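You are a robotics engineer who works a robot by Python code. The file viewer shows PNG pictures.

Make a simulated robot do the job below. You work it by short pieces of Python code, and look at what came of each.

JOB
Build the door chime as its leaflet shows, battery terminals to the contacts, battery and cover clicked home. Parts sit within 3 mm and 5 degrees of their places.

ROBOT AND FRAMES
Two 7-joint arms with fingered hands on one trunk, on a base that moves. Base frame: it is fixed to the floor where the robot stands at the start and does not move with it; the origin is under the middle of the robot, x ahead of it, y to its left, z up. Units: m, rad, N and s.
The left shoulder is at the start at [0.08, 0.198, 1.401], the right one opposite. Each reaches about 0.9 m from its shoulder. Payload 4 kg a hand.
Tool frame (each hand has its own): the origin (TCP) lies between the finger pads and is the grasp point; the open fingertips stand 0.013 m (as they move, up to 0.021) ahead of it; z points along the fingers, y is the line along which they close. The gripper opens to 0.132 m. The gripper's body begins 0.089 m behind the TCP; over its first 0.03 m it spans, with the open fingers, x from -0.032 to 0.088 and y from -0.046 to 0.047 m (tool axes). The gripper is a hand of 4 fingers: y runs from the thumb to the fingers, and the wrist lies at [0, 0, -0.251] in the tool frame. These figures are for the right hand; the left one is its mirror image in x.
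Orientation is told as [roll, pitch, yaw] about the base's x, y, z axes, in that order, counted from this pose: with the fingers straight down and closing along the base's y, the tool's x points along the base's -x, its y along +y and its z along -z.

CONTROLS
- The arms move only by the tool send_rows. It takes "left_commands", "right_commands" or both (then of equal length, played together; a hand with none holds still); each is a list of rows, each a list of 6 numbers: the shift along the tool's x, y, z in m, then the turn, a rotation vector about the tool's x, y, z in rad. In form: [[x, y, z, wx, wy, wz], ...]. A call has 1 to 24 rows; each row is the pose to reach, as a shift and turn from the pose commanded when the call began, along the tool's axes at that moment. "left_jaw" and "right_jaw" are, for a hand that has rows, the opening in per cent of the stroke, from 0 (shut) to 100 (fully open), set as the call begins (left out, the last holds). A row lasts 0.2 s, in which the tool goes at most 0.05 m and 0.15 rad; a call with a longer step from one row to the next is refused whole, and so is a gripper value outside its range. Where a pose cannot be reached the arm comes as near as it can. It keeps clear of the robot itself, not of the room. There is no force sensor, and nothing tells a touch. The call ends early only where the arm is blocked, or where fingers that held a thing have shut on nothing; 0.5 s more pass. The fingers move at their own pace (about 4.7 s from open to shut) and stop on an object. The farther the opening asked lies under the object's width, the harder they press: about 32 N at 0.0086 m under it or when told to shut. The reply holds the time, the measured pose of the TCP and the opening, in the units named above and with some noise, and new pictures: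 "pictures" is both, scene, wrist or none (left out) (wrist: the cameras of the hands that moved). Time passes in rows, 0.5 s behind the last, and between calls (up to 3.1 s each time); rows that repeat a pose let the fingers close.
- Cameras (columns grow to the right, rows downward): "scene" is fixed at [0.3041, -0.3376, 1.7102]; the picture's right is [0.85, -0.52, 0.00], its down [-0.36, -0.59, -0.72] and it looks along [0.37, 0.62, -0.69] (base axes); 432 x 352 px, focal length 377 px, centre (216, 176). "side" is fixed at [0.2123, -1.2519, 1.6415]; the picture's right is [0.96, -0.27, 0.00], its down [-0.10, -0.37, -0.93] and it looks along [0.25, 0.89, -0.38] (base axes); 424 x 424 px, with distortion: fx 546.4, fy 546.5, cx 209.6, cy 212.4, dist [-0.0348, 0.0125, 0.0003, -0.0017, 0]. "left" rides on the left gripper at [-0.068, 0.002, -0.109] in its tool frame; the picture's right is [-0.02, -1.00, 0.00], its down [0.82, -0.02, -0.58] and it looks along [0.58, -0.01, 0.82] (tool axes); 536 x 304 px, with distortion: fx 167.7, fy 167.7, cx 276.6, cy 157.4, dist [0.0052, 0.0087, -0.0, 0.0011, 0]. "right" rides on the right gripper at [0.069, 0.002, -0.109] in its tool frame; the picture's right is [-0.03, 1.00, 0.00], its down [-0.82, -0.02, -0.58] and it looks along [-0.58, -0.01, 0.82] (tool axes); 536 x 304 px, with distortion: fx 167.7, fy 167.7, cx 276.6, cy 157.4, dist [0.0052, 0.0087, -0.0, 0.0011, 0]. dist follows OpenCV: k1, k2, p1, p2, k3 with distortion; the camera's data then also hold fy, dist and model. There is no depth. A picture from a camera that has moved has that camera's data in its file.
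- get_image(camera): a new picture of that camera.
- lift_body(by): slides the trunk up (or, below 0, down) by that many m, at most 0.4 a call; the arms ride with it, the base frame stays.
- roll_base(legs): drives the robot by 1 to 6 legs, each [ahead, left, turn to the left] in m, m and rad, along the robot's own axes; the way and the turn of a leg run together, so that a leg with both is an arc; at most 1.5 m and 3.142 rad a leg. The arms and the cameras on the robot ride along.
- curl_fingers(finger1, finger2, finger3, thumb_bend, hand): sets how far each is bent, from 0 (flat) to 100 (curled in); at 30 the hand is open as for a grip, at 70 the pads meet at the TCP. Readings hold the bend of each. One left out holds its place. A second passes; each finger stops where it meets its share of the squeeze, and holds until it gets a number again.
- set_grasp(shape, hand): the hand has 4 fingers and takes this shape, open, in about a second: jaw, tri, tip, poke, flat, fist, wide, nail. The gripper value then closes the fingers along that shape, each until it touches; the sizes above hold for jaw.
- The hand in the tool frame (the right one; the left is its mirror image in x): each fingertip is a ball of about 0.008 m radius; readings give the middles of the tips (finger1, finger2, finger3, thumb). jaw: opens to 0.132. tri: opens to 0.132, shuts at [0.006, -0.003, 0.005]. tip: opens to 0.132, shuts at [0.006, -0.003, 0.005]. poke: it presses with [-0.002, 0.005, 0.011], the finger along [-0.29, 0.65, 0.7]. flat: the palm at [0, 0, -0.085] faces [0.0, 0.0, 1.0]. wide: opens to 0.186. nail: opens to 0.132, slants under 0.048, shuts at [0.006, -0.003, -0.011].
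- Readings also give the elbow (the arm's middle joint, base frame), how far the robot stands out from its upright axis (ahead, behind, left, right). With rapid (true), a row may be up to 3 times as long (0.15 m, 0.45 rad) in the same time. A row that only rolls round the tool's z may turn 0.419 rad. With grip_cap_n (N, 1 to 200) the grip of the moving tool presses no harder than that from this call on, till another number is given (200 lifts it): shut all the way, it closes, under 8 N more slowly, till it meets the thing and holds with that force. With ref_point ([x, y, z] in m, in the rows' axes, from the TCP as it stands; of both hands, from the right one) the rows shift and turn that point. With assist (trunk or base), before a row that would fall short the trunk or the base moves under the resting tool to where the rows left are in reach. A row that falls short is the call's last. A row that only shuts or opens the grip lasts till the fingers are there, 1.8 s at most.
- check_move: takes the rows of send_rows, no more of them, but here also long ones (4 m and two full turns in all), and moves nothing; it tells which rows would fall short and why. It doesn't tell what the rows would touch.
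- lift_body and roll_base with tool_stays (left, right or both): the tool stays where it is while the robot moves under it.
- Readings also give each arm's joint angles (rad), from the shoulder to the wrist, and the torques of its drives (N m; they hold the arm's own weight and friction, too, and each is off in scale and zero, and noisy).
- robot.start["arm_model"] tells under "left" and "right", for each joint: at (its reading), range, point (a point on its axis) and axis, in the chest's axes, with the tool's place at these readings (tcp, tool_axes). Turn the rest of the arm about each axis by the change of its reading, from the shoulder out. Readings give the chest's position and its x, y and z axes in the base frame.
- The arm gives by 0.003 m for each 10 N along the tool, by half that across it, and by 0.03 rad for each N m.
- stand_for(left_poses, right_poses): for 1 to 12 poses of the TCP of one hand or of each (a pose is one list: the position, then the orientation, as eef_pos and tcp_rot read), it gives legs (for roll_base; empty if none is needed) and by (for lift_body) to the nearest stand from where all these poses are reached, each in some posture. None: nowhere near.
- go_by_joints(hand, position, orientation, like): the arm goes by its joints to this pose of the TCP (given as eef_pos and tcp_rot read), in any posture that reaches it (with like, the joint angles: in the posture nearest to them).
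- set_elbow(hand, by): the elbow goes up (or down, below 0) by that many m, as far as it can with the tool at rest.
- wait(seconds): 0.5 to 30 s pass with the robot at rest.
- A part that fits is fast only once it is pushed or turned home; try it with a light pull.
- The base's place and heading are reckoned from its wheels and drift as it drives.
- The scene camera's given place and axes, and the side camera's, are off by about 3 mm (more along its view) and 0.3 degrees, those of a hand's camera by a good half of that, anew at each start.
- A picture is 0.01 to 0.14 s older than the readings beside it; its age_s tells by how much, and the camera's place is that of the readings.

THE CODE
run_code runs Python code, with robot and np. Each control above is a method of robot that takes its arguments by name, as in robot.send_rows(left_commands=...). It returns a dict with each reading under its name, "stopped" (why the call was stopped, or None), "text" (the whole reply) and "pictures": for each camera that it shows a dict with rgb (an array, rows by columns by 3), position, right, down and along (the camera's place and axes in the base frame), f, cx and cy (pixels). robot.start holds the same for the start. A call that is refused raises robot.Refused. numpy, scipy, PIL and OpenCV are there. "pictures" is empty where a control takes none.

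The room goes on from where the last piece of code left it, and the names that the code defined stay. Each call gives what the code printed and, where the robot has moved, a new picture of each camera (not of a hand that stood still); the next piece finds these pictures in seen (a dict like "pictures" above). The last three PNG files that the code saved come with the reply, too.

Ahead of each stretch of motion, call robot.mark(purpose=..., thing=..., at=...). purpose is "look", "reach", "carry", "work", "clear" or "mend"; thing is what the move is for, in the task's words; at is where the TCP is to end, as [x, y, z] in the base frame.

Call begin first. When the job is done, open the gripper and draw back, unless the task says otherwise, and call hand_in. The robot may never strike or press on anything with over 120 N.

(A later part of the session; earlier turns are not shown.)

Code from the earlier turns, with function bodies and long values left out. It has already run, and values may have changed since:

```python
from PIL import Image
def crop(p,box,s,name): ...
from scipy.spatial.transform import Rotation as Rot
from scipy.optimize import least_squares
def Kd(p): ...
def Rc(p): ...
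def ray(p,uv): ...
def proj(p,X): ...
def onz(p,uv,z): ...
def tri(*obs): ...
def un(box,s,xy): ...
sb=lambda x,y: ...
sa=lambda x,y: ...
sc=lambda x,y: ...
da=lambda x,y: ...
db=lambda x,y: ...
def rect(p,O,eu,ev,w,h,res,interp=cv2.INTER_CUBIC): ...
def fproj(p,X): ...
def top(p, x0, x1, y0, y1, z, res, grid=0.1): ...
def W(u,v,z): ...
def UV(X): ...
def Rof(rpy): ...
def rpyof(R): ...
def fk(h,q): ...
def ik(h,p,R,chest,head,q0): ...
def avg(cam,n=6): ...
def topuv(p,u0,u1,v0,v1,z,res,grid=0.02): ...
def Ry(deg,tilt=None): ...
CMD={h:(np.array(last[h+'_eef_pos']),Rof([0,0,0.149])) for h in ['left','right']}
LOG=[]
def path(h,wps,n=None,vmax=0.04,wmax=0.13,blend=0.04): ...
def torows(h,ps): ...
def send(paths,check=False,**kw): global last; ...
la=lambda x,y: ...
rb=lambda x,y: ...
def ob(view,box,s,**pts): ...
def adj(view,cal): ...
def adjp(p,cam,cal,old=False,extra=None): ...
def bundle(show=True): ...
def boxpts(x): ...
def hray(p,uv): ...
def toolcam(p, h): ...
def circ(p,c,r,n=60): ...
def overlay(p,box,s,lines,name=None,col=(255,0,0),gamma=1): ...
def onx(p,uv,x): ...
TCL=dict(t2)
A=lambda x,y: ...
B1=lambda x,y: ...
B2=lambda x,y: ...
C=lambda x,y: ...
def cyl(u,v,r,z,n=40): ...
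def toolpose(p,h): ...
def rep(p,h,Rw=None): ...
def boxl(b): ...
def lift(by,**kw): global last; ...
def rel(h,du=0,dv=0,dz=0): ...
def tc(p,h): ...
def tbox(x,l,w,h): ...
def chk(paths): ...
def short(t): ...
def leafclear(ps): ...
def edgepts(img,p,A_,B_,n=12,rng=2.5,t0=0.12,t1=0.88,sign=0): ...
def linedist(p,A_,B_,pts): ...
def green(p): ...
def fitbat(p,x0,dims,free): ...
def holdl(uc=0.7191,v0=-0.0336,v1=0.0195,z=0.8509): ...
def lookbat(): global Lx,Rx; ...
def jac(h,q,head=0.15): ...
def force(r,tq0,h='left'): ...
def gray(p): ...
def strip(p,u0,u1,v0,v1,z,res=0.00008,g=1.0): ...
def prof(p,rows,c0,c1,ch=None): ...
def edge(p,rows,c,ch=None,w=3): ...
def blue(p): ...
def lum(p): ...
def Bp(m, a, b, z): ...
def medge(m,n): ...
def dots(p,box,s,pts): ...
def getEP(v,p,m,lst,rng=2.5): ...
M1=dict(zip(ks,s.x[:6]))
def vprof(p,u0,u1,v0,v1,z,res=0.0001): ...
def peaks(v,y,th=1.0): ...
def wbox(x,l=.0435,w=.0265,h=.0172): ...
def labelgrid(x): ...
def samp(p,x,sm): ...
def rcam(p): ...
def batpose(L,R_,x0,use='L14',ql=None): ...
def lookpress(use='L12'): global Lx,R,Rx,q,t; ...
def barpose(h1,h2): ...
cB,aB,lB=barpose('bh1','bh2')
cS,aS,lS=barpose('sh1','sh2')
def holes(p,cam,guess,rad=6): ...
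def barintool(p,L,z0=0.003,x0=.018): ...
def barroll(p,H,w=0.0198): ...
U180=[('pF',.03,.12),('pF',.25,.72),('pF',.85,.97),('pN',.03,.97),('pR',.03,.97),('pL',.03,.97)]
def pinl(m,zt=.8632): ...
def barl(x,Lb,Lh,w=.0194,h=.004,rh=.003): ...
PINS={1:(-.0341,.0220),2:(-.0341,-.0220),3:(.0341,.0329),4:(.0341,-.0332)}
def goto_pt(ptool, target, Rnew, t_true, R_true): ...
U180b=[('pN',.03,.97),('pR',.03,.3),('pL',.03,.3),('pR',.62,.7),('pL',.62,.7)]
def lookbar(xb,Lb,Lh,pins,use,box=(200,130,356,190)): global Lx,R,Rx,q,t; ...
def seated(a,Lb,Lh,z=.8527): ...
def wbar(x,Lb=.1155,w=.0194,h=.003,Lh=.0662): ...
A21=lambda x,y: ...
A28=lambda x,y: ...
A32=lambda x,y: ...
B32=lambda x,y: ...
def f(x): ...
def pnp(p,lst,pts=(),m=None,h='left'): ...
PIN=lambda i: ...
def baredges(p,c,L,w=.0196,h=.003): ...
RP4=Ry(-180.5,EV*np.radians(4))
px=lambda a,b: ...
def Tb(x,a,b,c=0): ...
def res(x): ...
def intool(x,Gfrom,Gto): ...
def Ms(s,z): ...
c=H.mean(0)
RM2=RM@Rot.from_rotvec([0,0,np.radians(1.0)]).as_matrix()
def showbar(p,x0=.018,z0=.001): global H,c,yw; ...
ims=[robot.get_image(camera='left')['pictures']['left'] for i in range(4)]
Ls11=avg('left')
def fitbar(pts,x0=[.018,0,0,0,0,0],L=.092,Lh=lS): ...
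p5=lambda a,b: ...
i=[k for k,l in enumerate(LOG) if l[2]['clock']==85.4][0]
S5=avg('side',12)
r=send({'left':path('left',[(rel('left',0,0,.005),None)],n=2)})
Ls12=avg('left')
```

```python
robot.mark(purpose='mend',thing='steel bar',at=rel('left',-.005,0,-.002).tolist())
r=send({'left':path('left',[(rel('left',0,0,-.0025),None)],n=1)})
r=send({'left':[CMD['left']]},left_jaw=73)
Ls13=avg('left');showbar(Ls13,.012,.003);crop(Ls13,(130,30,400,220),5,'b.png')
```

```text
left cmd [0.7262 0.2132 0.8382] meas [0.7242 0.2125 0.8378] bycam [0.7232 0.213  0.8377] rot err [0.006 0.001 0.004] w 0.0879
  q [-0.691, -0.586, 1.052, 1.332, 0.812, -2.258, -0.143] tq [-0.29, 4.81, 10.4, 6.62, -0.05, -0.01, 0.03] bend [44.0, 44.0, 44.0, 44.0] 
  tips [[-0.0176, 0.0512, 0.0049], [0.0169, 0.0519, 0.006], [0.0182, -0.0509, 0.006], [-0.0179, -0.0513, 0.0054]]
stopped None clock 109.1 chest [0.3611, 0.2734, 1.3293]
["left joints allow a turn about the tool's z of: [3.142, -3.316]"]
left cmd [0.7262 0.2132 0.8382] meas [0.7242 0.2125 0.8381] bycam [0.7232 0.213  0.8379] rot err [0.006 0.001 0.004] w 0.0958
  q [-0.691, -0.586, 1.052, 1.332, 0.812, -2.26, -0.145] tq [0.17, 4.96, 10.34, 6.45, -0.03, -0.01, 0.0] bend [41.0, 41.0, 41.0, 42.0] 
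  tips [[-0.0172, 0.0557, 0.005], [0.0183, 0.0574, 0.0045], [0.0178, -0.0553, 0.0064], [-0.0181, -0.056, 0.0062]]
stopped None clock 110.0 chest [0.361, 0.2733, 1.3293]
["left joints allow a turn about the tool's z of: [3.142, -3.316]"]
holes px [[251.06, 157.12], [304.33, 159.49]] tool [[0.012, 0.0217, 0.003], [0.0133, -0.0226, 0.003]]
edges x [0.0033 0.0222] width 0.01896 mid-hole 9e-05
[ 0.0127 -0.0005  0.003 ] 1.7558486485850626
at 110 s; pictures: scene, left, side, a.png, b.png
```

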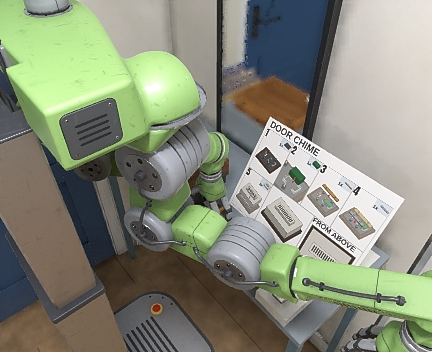

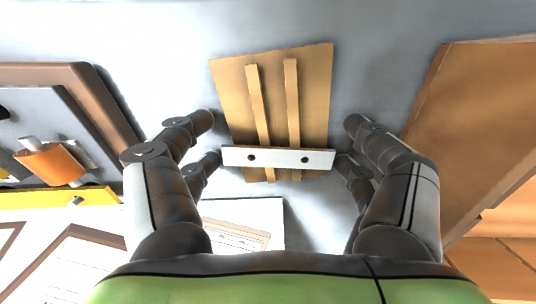

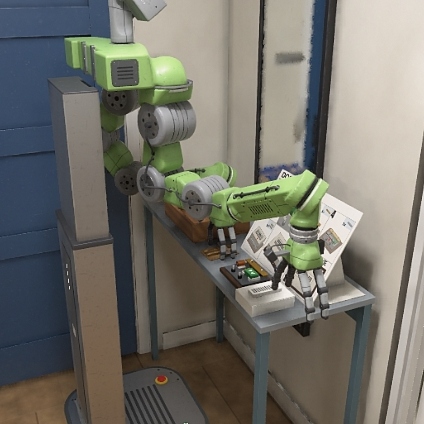

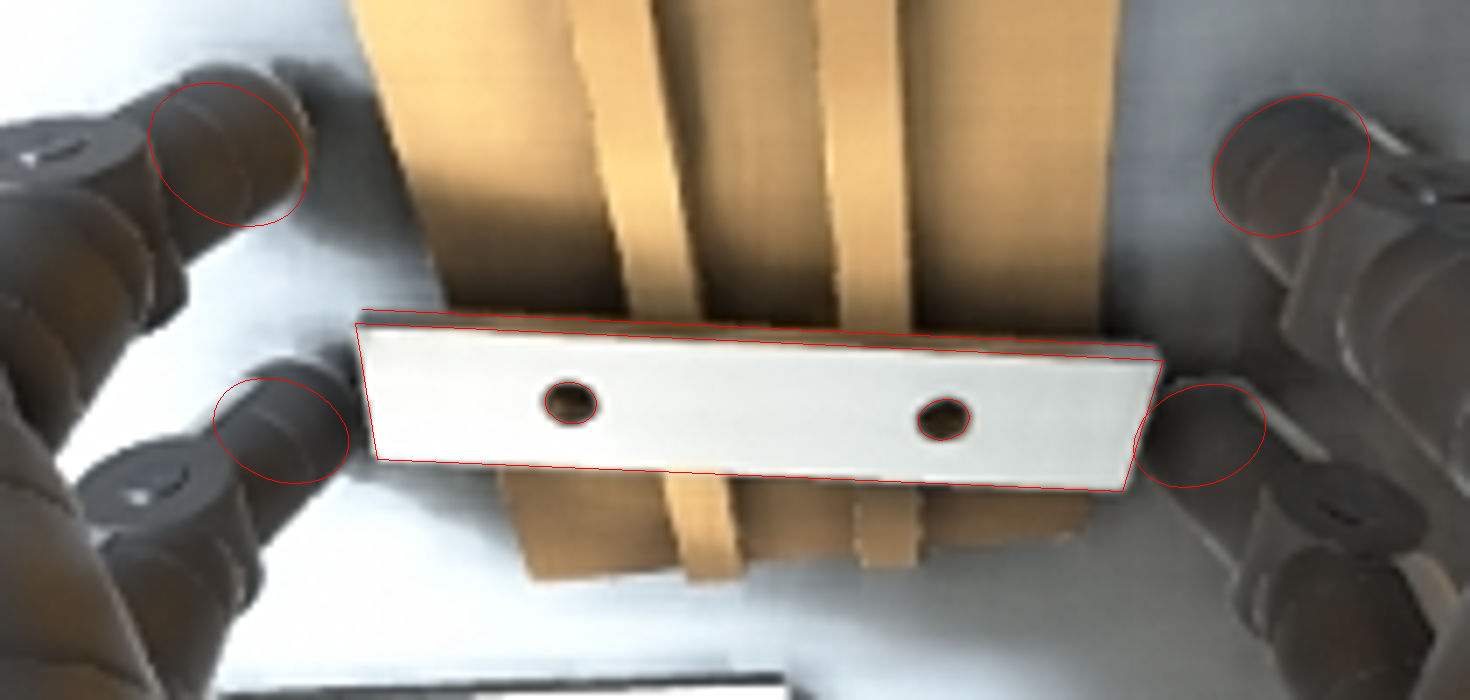

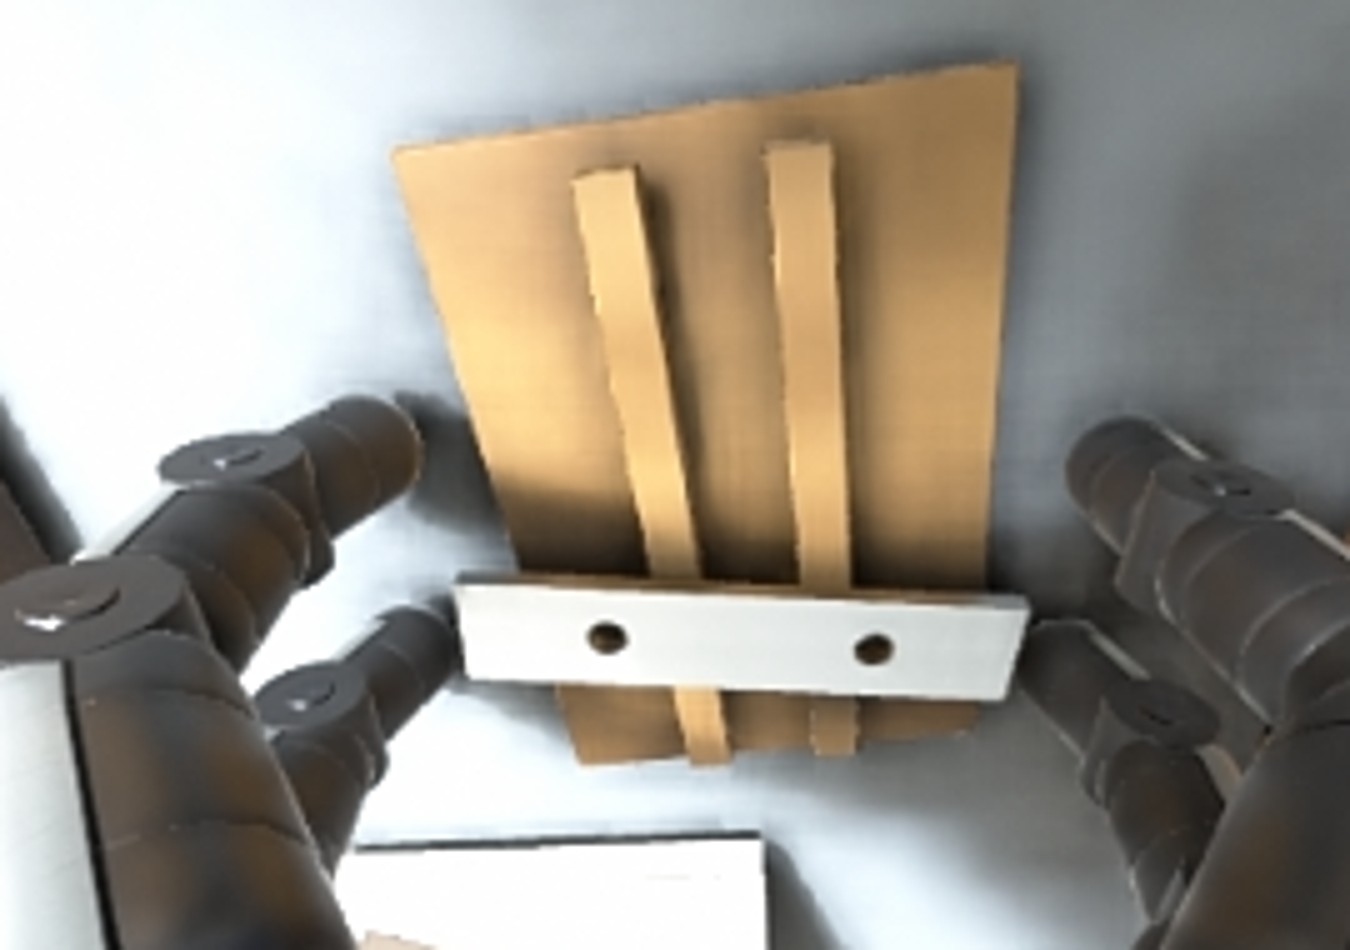

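```python
RM3=RM2@Rot.from_rotvec([0,0,np.radians(1.6)]).as_matrix()
g6=CMD['left'][0]+RM2@np.array([.0127,-.0007,0])-RM3@np.array([.0182,0,0])
r=send({'left':path('left',[(g6,RM3)],n=2)})
Ls14=avg('left');showbar(Ls14,.018,.003)
for ck in (83.3,85.4):
    i=[k for k,l in enumerate(LOG) if l[2]['clock']==ck][0];barintool(LOG[i][3],lB,0.002)
```

```text
left cmd [0.7208 0.2148 0.8382] meas [0.7178 0.2133 0.8382] bycam [0.7181 0.2128 0.8388] rot err [ 0.008  0.002 -0.003] w 0.096
  q [-0.7, -0.602, 1.054, 1.346, 0.813, -2.264, -0.164] tq [0.17, 4.64, 10.28, 6.29, -0.02, -0.01, 0.02] bend [41.0, 41.0, 41.0, 42.0] 
  tips [[-0.0172, 0.0557, 0.005], [0.0183, 0.0574, 0.0045], [0.0178, -0.0553, 0.0064], [-0.0181, -0.056, 0.0062]]
stopped None clock 110.7 chest [0.3609, 0.2734, 1.3293]
["left joints allow a turn about the tool's z of: [2.967, -3.316]"]
holes px [[252.11, 162.7], [304.27, 163.59]] tool [[0.0179, 0.0212, 0.0031], [0.0178, -0.0231, 0.0031]]
edges x [0.0084 0.0273] width 0.01892 mid-hole -1e-05
[ 0.0178 -0.001   0.0031] -0.15280941219429456
holes px [[236.44, 163.3], [314.47, 165.06]] tool [[0.0184, 0.0344, 0.0026], [0.0187, -0.0318, 0.0026]]
holes px [[237.49, 165.63], [317.06, 167.36]] tool [[0.0183, 0.0329, -0.0007], [0.0185, -0.0334, -0.0007]]
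at 111 s; pictures: scene, left, side, a.png
```

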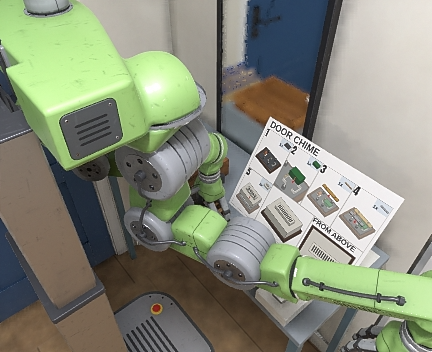

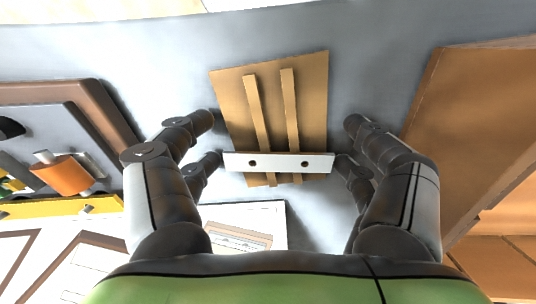

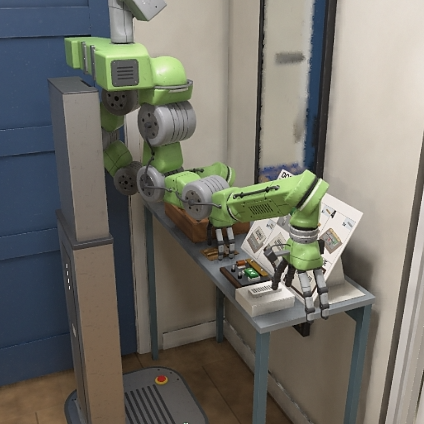

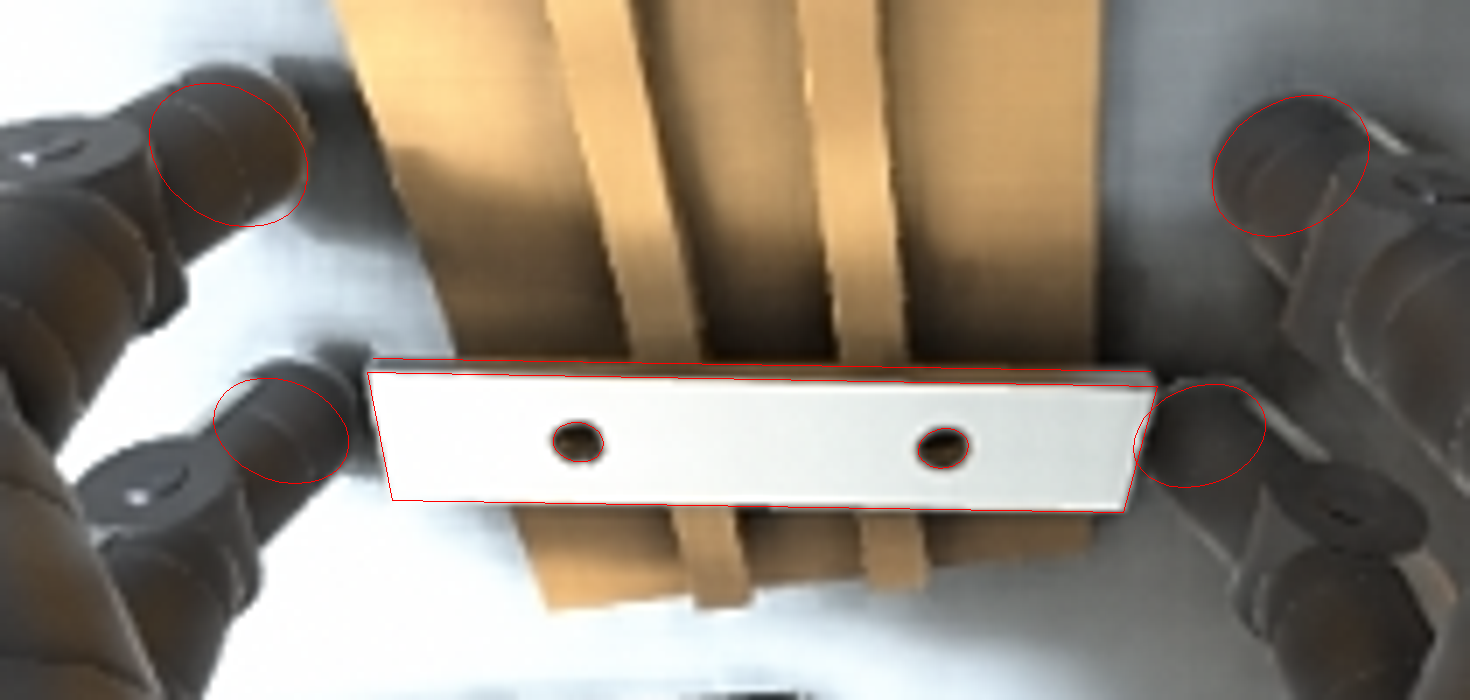

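```python
robot.mark(purpose='reach',thing='steel bar',at=CMD['left'][0].tolist())
r=send({'left':[CMD['left']]},left_jaw=69.5,grip_cap_n=7)
Ls15=avg('left');showbar(Ls15,.018,.003)
if abs(c[0]-.018)<.0012 and abs(c[2]-.003)<.002:
    r=send({'left':[CMD['left']]},left_jaw=67)
    Ls15=avg('left');showbar(Ls15,.018,.003)
```

```text
left cmd [0.7208 0.2148 0.8382] meas [0.718  0.2133 0.8381] bycam [0.7182 0.2127 0.8386] rot err [0.006 0.003 0.001] w 0.0916
  q [-0.7, -0.6, 1.054, 1.344, 0.813, -2.264, -0.162] tq [0.22, 4.87, 10.31, 6.28, -0.06, -0.03, 0.04] bend [42.0, 42.0, 42.0, 43.0] 
  tips [[-0.0187, 0.0543, 0.0063], [0.0179, 0.0528, 0.0047], [0.0185, -0.0541, 0.0065], [-0.0182, -0.0533, 0.0067]]
stopped None clock 111.6 chest [0.361, 0.2733, 1.3293]
["left joints allow a turn about the tool's z of: [2.967, -3.316]"]
holes px [[251.65, 162.55], [303.87, 163.51]] tool [[0.0177, 0.0215, 0.0031], [0.0176, -0.0227, 0.0031]]
edges x [0.0082 0.0272] width 0.01896 mid-hole 6e-05
[ 0.0177 -0.0006  0.0031] -0.04541147788964557
left cmd [0.7208 0.2148 0.8382] meas [0.718  0.2133 0.838 ] bycam [0.7183 0.2127 0.8386] rot err [ 0.006  0.002 -0.   ] w 0.0889
  q [-0.7, -0.6, 1.054, 1.344, 0.813, -2.264, -0.164] tq [0.04, 4.92, 10.34, 6.54, -0.07, -0.05, 0.02] bend [44.0, 43.0, 42.0, 43.0] 
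  tips [[-0.0178, 0.0499, 0.0071], [0.0176, 0.0516, 0.0054], [0.018, -0.054, 0.0049], [-0.0184, -0.051, 0.0058]]
stopped None clock 112.3 chest [0.3611, 0.2733, 1.3293]
["left joints allow a turn about the tool's z of: [2.967, -3.316]"]
holes px [[251.88, 162.65], [304.0, 163.55]] tool [[0.0179, 0.0214, 0.0032], [0.0178, -0.0229, 0.0032]]
edges x [0.0084 0.0274] width 0.01902 mid-hole 7e-05
[ 0.0179 -0.0008  0.0032] -0.13892957618724835
at 112 s; pictures: scene, left, side, a.png
```

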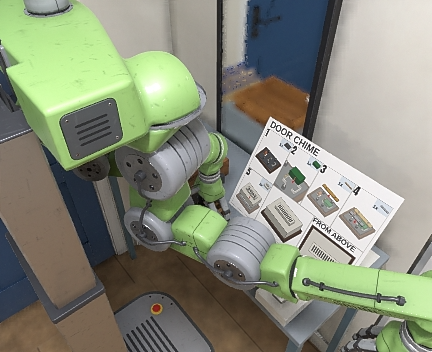

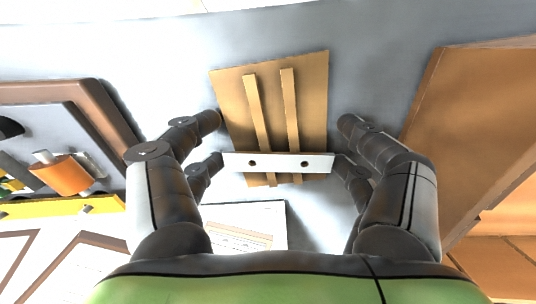

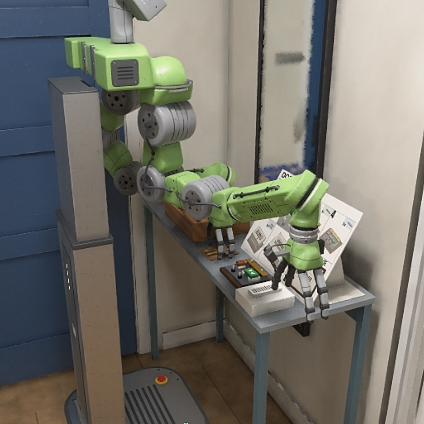

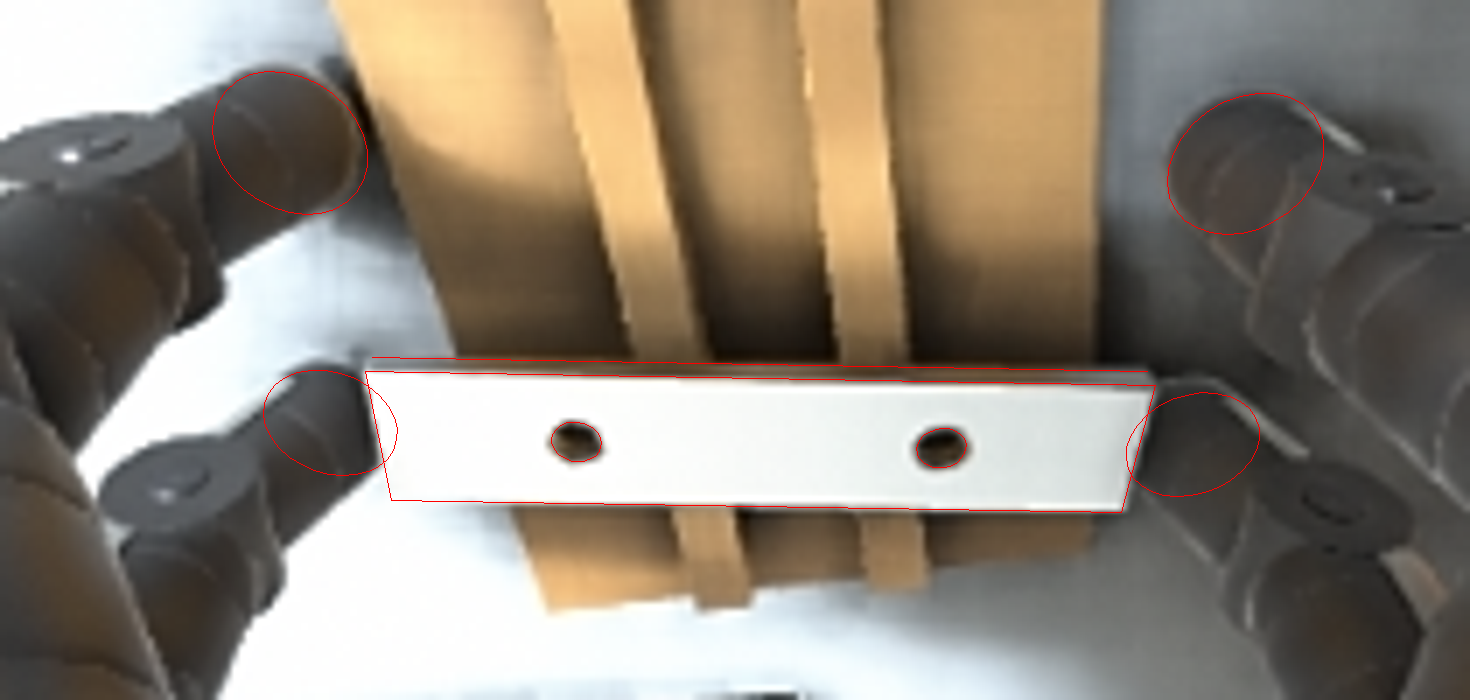

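```python
r=send({'left':[CMD['left']]},left_jaw=64.6)
Ls16=avg('left');showbar(Ls16,.018,.003)
```

```text
left cmd [0.7208 0.2148 0.8382] meas [0.7181 0.213  0.8384] bycam [0.7184 0.2127 0.8386] rot err [ 0.005  0.001 -0.   ] w 0.0821
  q [-0.7, -0.6, 1.056, 1.344, 0.815, -2.265, -0.162] tq [0.36, 4.36, 9.93, 6.23, -0.06, -0.04, 0.01] bend [50.0, 44.0, 43.0, 46.0] 
  tips [[-0.0181, 0.041, 0.0052], [0.0186, 0.051, 0.0054], [0.0184, -0.0527, 0.005], [-0.018, -0.0447, 0.0045]]
stopped None clock 113.0 chest [0.361, 0.2731, 1.3294]
["left joints allow a turn about the tool's z of: [2.967, -3.316]"]
holes px [[251.0, 162.96], [303.52, 163.72]] tool [[0.0175, 0.022, 0.0023], [0.0173, -0.0223, 0.0023]]
edges x [0.0079 0.0273] width 0.01934 mid-hole 0.00021
[ 0.0174 -0.0002  0.0023] -0.3383245061318067
at 113 s; pictures: scene, left, side, a.png
```

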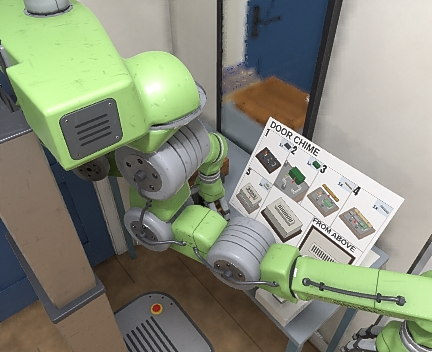

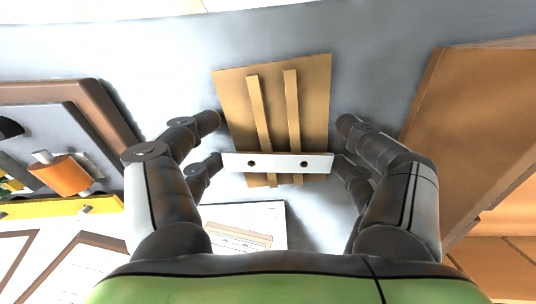

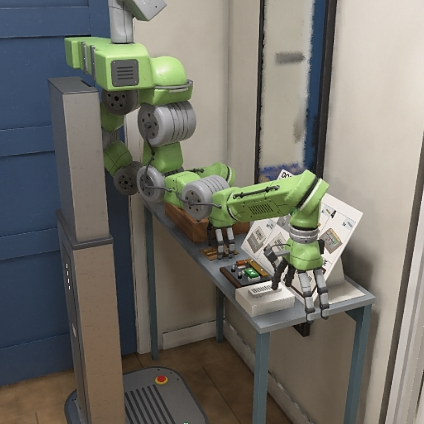

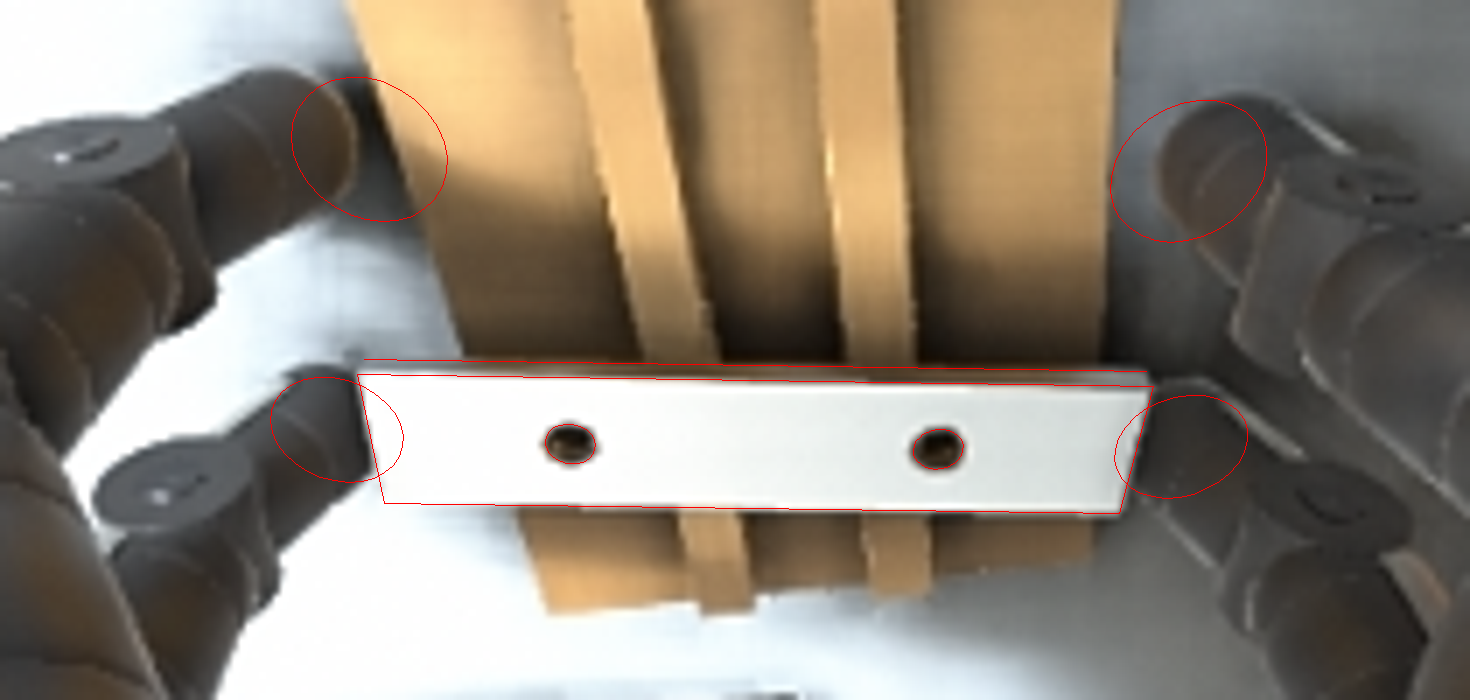

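```python
robot.mark(purpose='carry',thing='steel bar',at=W(.668,.0215,.858).tolist())
r=send({'left':path('left',[(rel('left',0,0,.007),None)],n=2)})
Ls17=avg('left');showbar(Ls17,.018,.003)
```

```text
left cmd [0.7208 0.2148 0.8452] meas [0.7187 0.2141 0.8444] bycam [0.7171 0.2127 0.8456] rot err [ 0.005  0.001 -0.   ] w 0.0873
  q [-0.7, -0.613, 1.079, 1.347, 0.831, -2.288, -0.147] tq [-0.17, 5.55, 10.61, 6.16, -0.02, -0.1, 0.02] bend [44.0, 43.0, 43.0, 44.0] 
  tips [[-0.018, 0.0512, 0.0054], [0.0181, 0.0511, 0.0048], [0.0177, -0.0521, 0.0045], [-0.0187, -0.051, 0.0055]]
stopped None clock 114.1 chest [0.361, 0.2734, 1.3293]
["left joints allow a turn about the tool's z of: [3.142, -3.316]"]
holes px [[251.12, 162.28], [303.41, 163.11]] tool [[0.0174, 0.022, 0.0031], [0.0172, -0.0223, 0.0031]]
edges x [0.0073 0.0275] width 0.02021 mid-hole 0.00011
[ 0.0173 -0.0002  0.0031] -0.2365861119738361
at 114 s; pictures: scene, left, side, a.png
```

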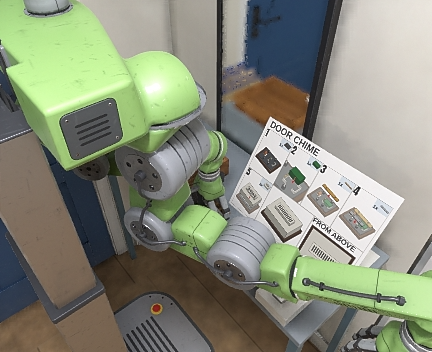

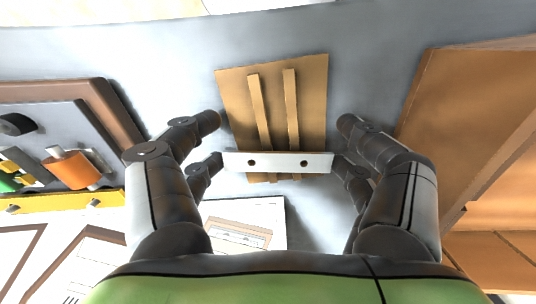

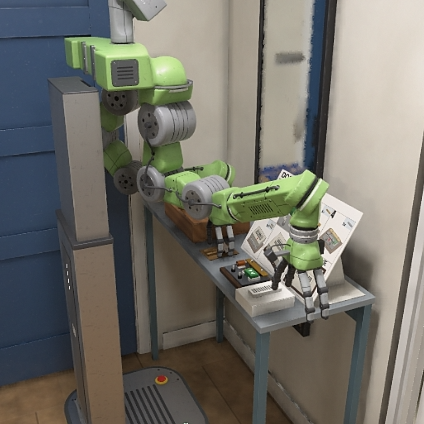

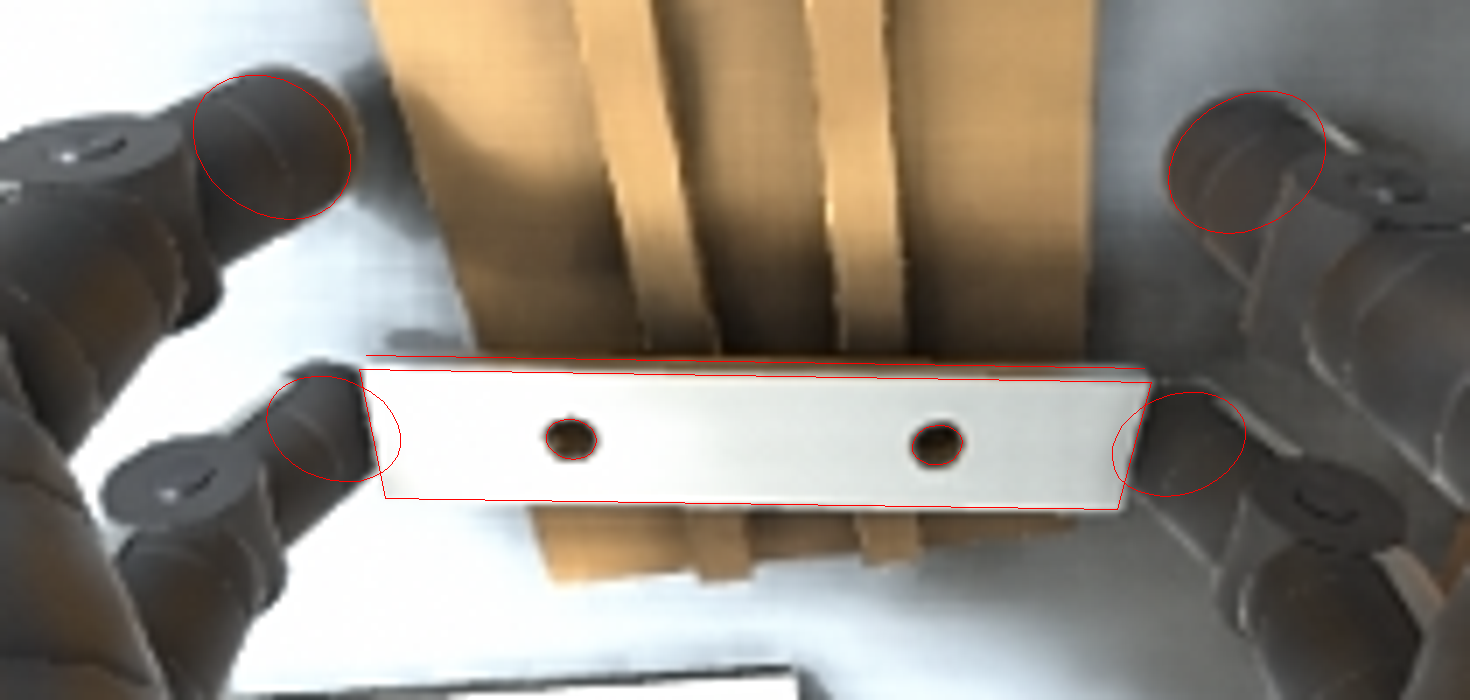

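```python
r=robot.wait(seconds=1);last=r;print(r['left_fingertips'],r['clock'])
Ls18=avg('left');showbar(Ls18,.018,.003)
```

```text
[[-0.018, 0.0512, 0.0054], [0.0181, 0.0511, 0.0048], [0.0177, -0.0521, 0.0045], [-0.0187, -0.051, 0.0055]] 115.1
holes px [[250.76, 162.79], [303.4, 163.76]] tool [[0.0172, 0.0221, 0.0021], [0.0171, -0.0221, 0.0021]]
edges x [0.0071 0.0274] width 0.02022 mid-hole 0.0001
[0.0172 0.     0.0021] -0.046142032079075544
at 115 s; pictures: scene, side, a.png
```

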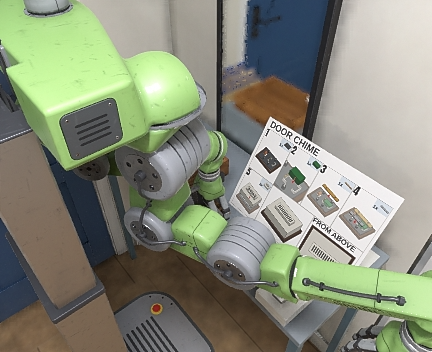

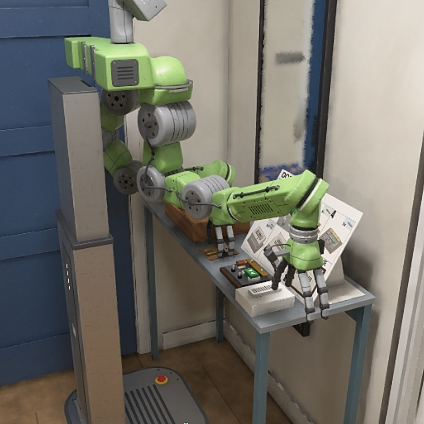

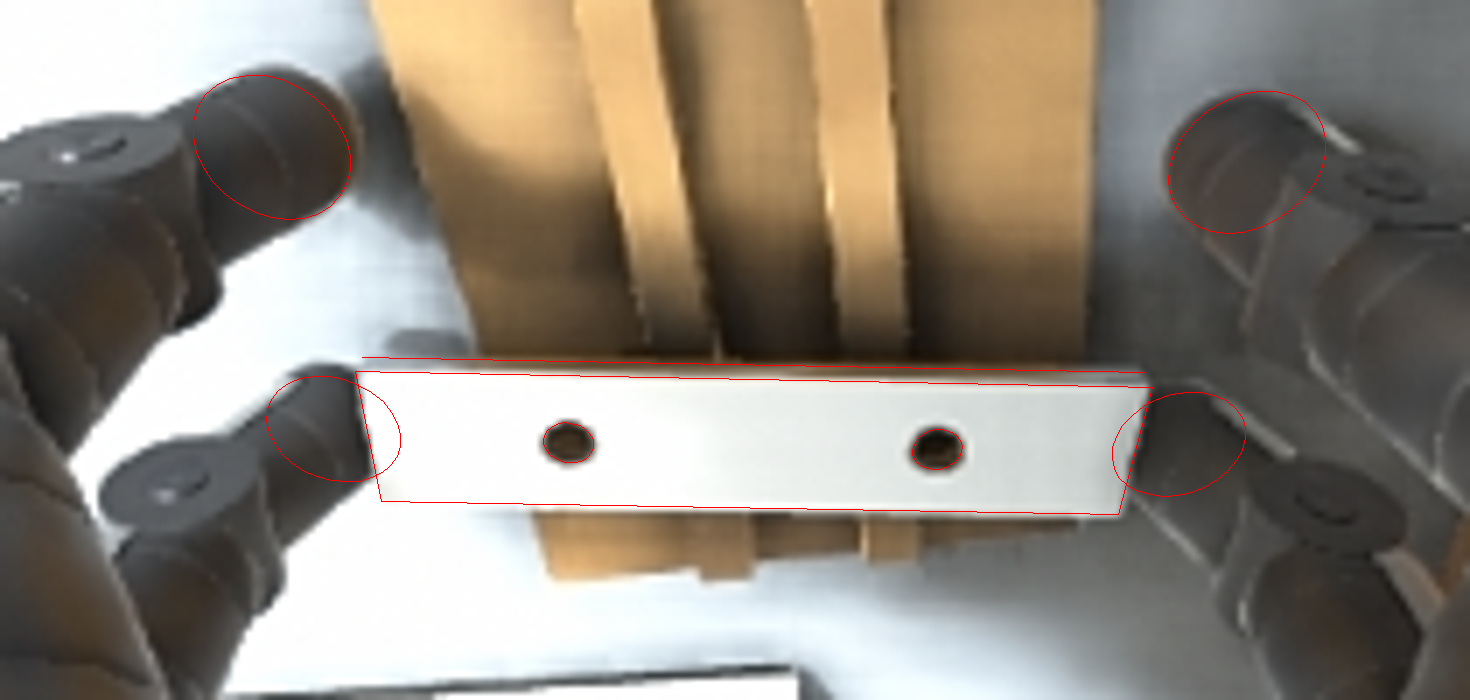

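```python
xs_=np.array([.0172,0,.0022,0,np.radians(4),0])
mid12=(Bp(M1,*PINS[1],.8628)+Bp(M1,*PINS[2],.8628))/2
HS=xs_[:3]+[0,0,.003]
tg=mid12+[0,0,.016]-RP4@HS+W(.0006,.0013,0);print(UV(tg))
ps=path('left',[(rel('left',-.008,-.02,.048),None),(tg+W(0,.02,.012),RP4),(tg,RP4)],vmax=.024,blend=.025)
print(len(ps),[UV(p[0]) for p in ps])
send({'left':ps},check=True)
r=send({'left':ps})
Lx=avg('left');showbar(Lx,.017,.002)
print(U180,U180b)
lookbar(xs_,.092,lS,(1,2),U180b,box=(200,120,356,190))
```

```text
[0.6693 0.0221 0.8852]
12 [array([0.7195, 0.2118, 0.8526]), array([0.7169, 0.2052, 0.8683]), array([0.7128, 0.1935, 0.8849]), array([0.7076, 0.1764, 0.8931]), array([0.7013, 0.1547, 0.8943]), array([0.695 , 0.1326, 0.8948]), array([0.6887, 0.1104, 0.8954]), array([0.6824, 0.0883, 0.896 ]), array([0.6761, 0.0662, 0.8966]), array([0.6715, 0.0446, 0.8939]), array([0.6693, 0.029 , 0.8893]), array([0.6693, 0.0221, 0.8852])]
{'left': 12} every row is in reach
left fingertips at the last pose, as now bent (base frame): [[0.646, 0.066, 0.881], [0.682, 0.07, 0.878], [0.667, 0.173, 0.878], [0.632, 0.167, 0.881]]
left cmd [0.6693 0.0221 0.8852] meas [0.6682 0.0206 0.8842] bycam [0.668  0.0217 0.8851] rot err [ 0.004  0.001 -0.003] w 0.08
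  q [-1.084, -0.124, 1.134, 0.787, 0.913, -2.316, 0.368] tq [0.36, 10.95, 12.77, 6.41, 0.02, 0.07, -0.02] bend [44.0, 48.0, 47.0, 45.0] 
  tips [[-0.018, 0.0512, 0.0054], [0.0178, 0.0449, 0.0053], [0.0179, -0.0457, 0.0044], [-0.0187, -0.051, 0.0055]]
stopped None clock 118.0 chest [0.3611, 0.2713, 1.3269]
["left joints allow a turn about the tool's z of: [3.84, -2.793]"]
holes px [[249.35, 161.23], [308.9, 165.65]] tool [[0.0054, 0.0207, -0.0115], [0.0085, -0.0235, -0.0115]]
edges x [-0.0029  0.0174] width 0.02029 mid-hole 0.00026
[ 0.007  -0.0014 -0.0115] 3.9540679722816576
[('pF', 0.03, 0.12), ('pF', 0.25, 0.72), ('pF', 0.85, 0.97), ('pN', 0.03, 0.97), ('pR', 0.03, 0.97), ('pL', 0.03, 0.97)] [('pN', 0.03, 0.97), ('pR', 0.03, 0.3), ('pL', 0.03, 0.3), ('pR', 0.62, 0.7), ('pL', 0.62, 0.7)]
F [ 0.07 -0.42  1.4   0.16  0.02  0.03]
pnp tcp [0.6696 0.022  0.8842] minus cmd [ 0.0003 -0.0001 -0.001 ] rot-cmd [-0.02 -0.1  -0.  ] res 0.54
hole-pin 1 [0.0012 0.0014 0.015 ]
hole-pin 2 [0.001  0.0011 0.015 ]
at 120 s; pictures: scene, left, side, a.png, b.png, c.png
```

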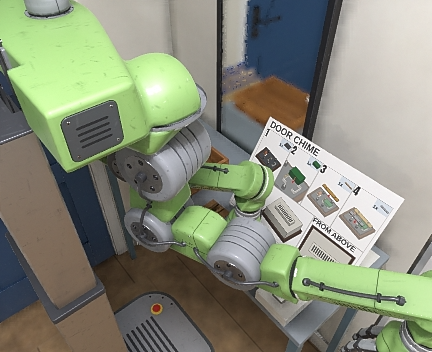

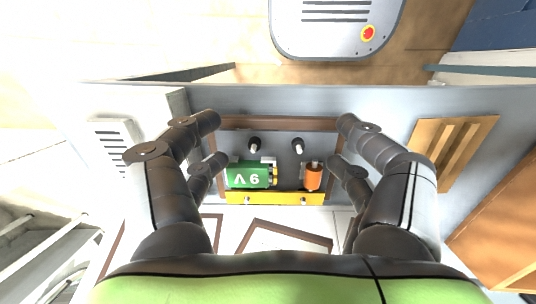

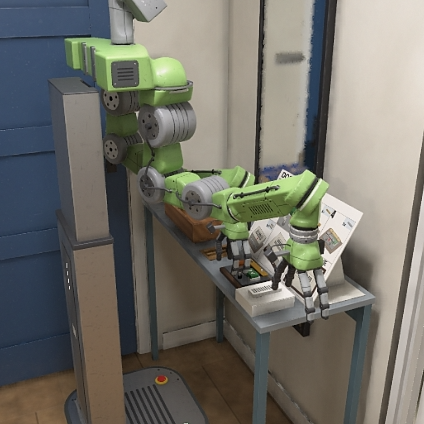

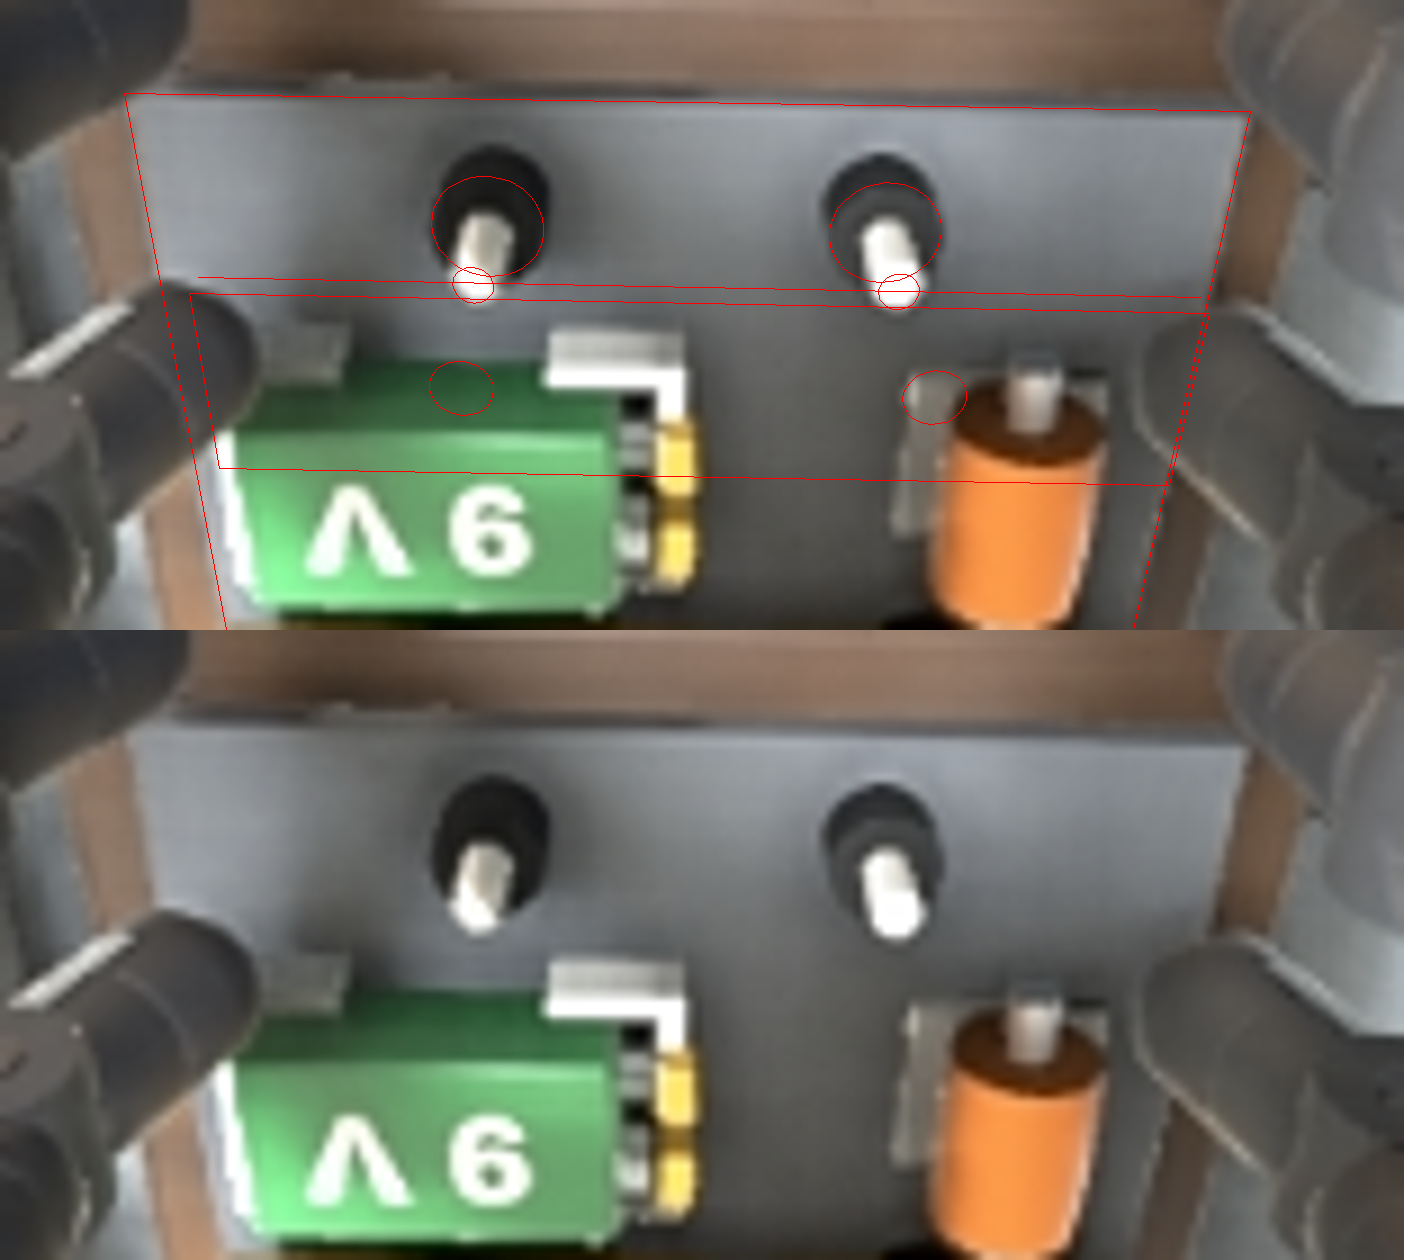

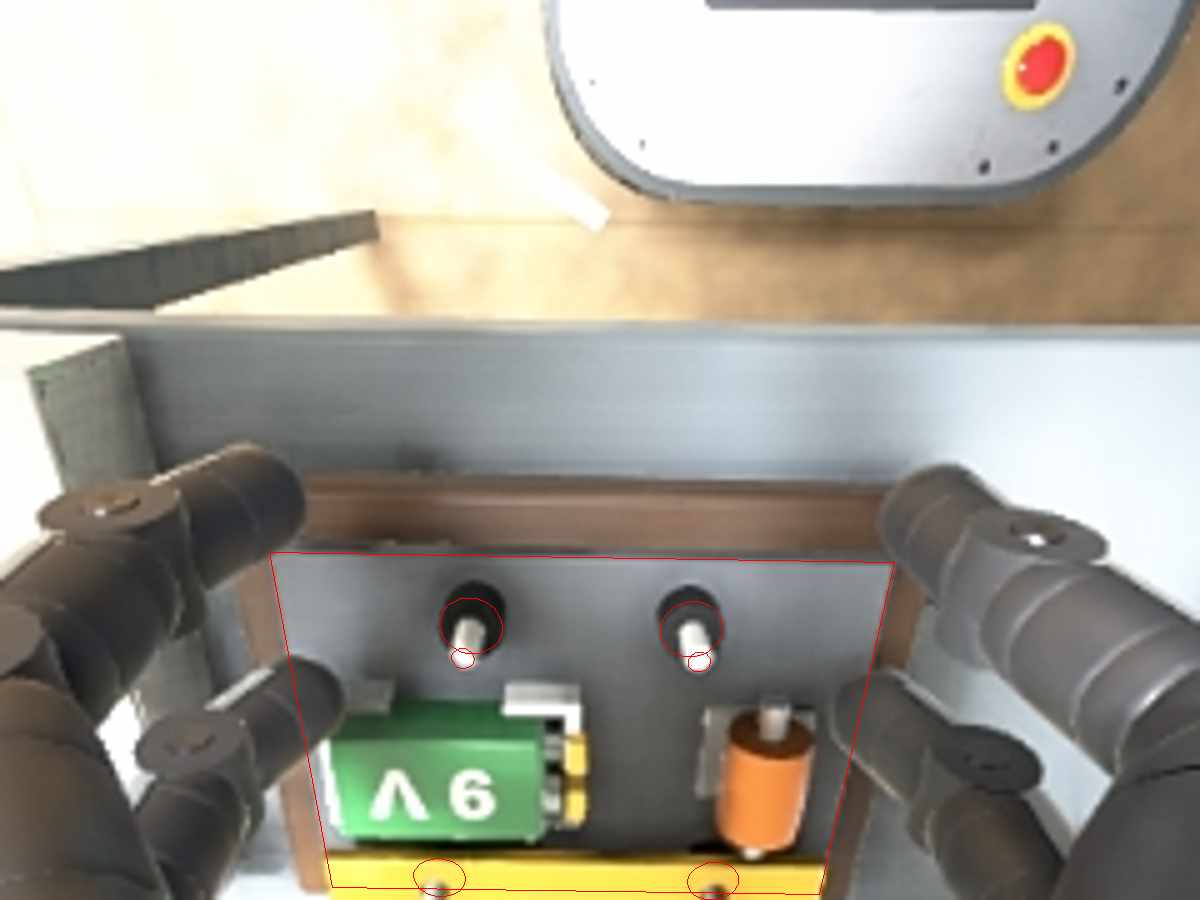

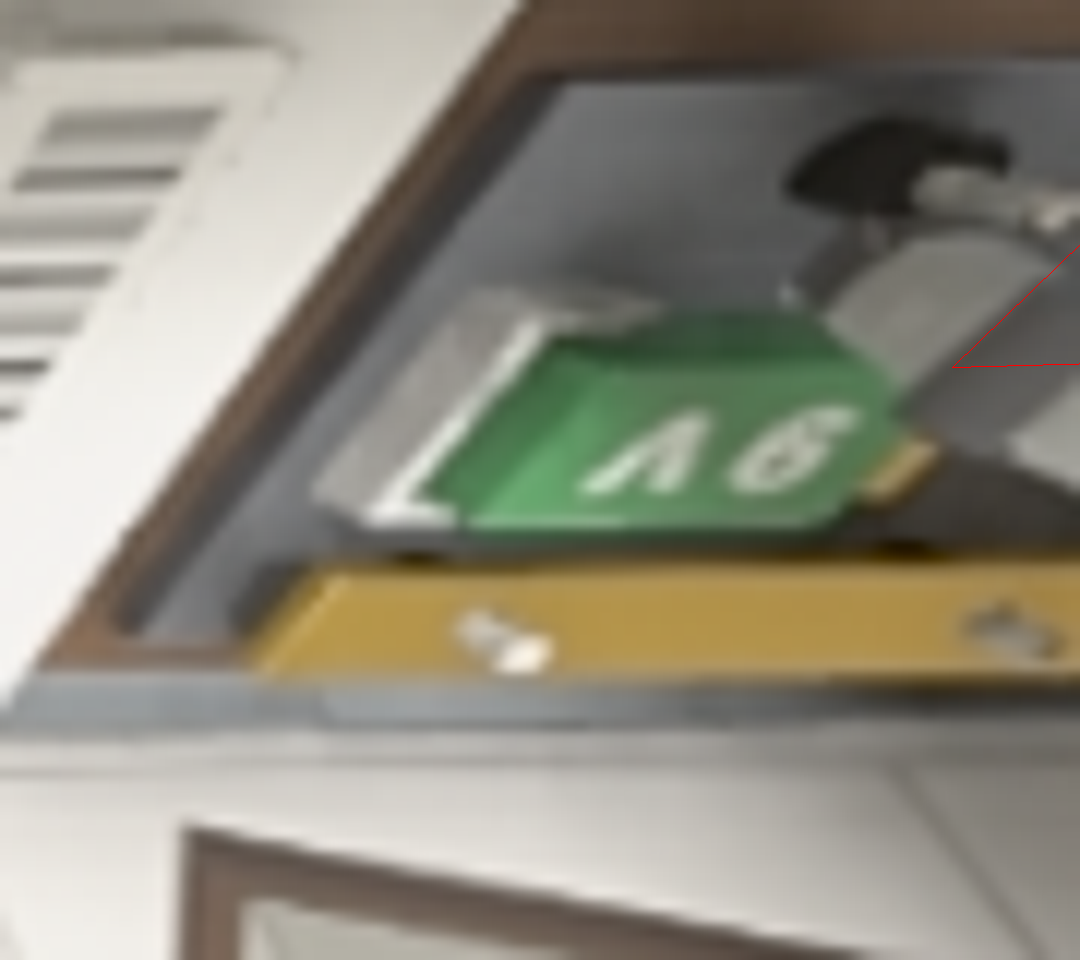

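```python
Lf=avg('left',10);crop(Lf,(220,20,340,95),11,'a.png')
Sf=avg('side',10);crop(Sf,(60,280,330,424),5,'b.png')
Cf=avg('scene',10);crop(Cf,(80,200,300,352),6,'c.png')
Lfirst=LOG[-1][3]
```

```text
at 120 s; pictures: a.png, b.png, c.png
```

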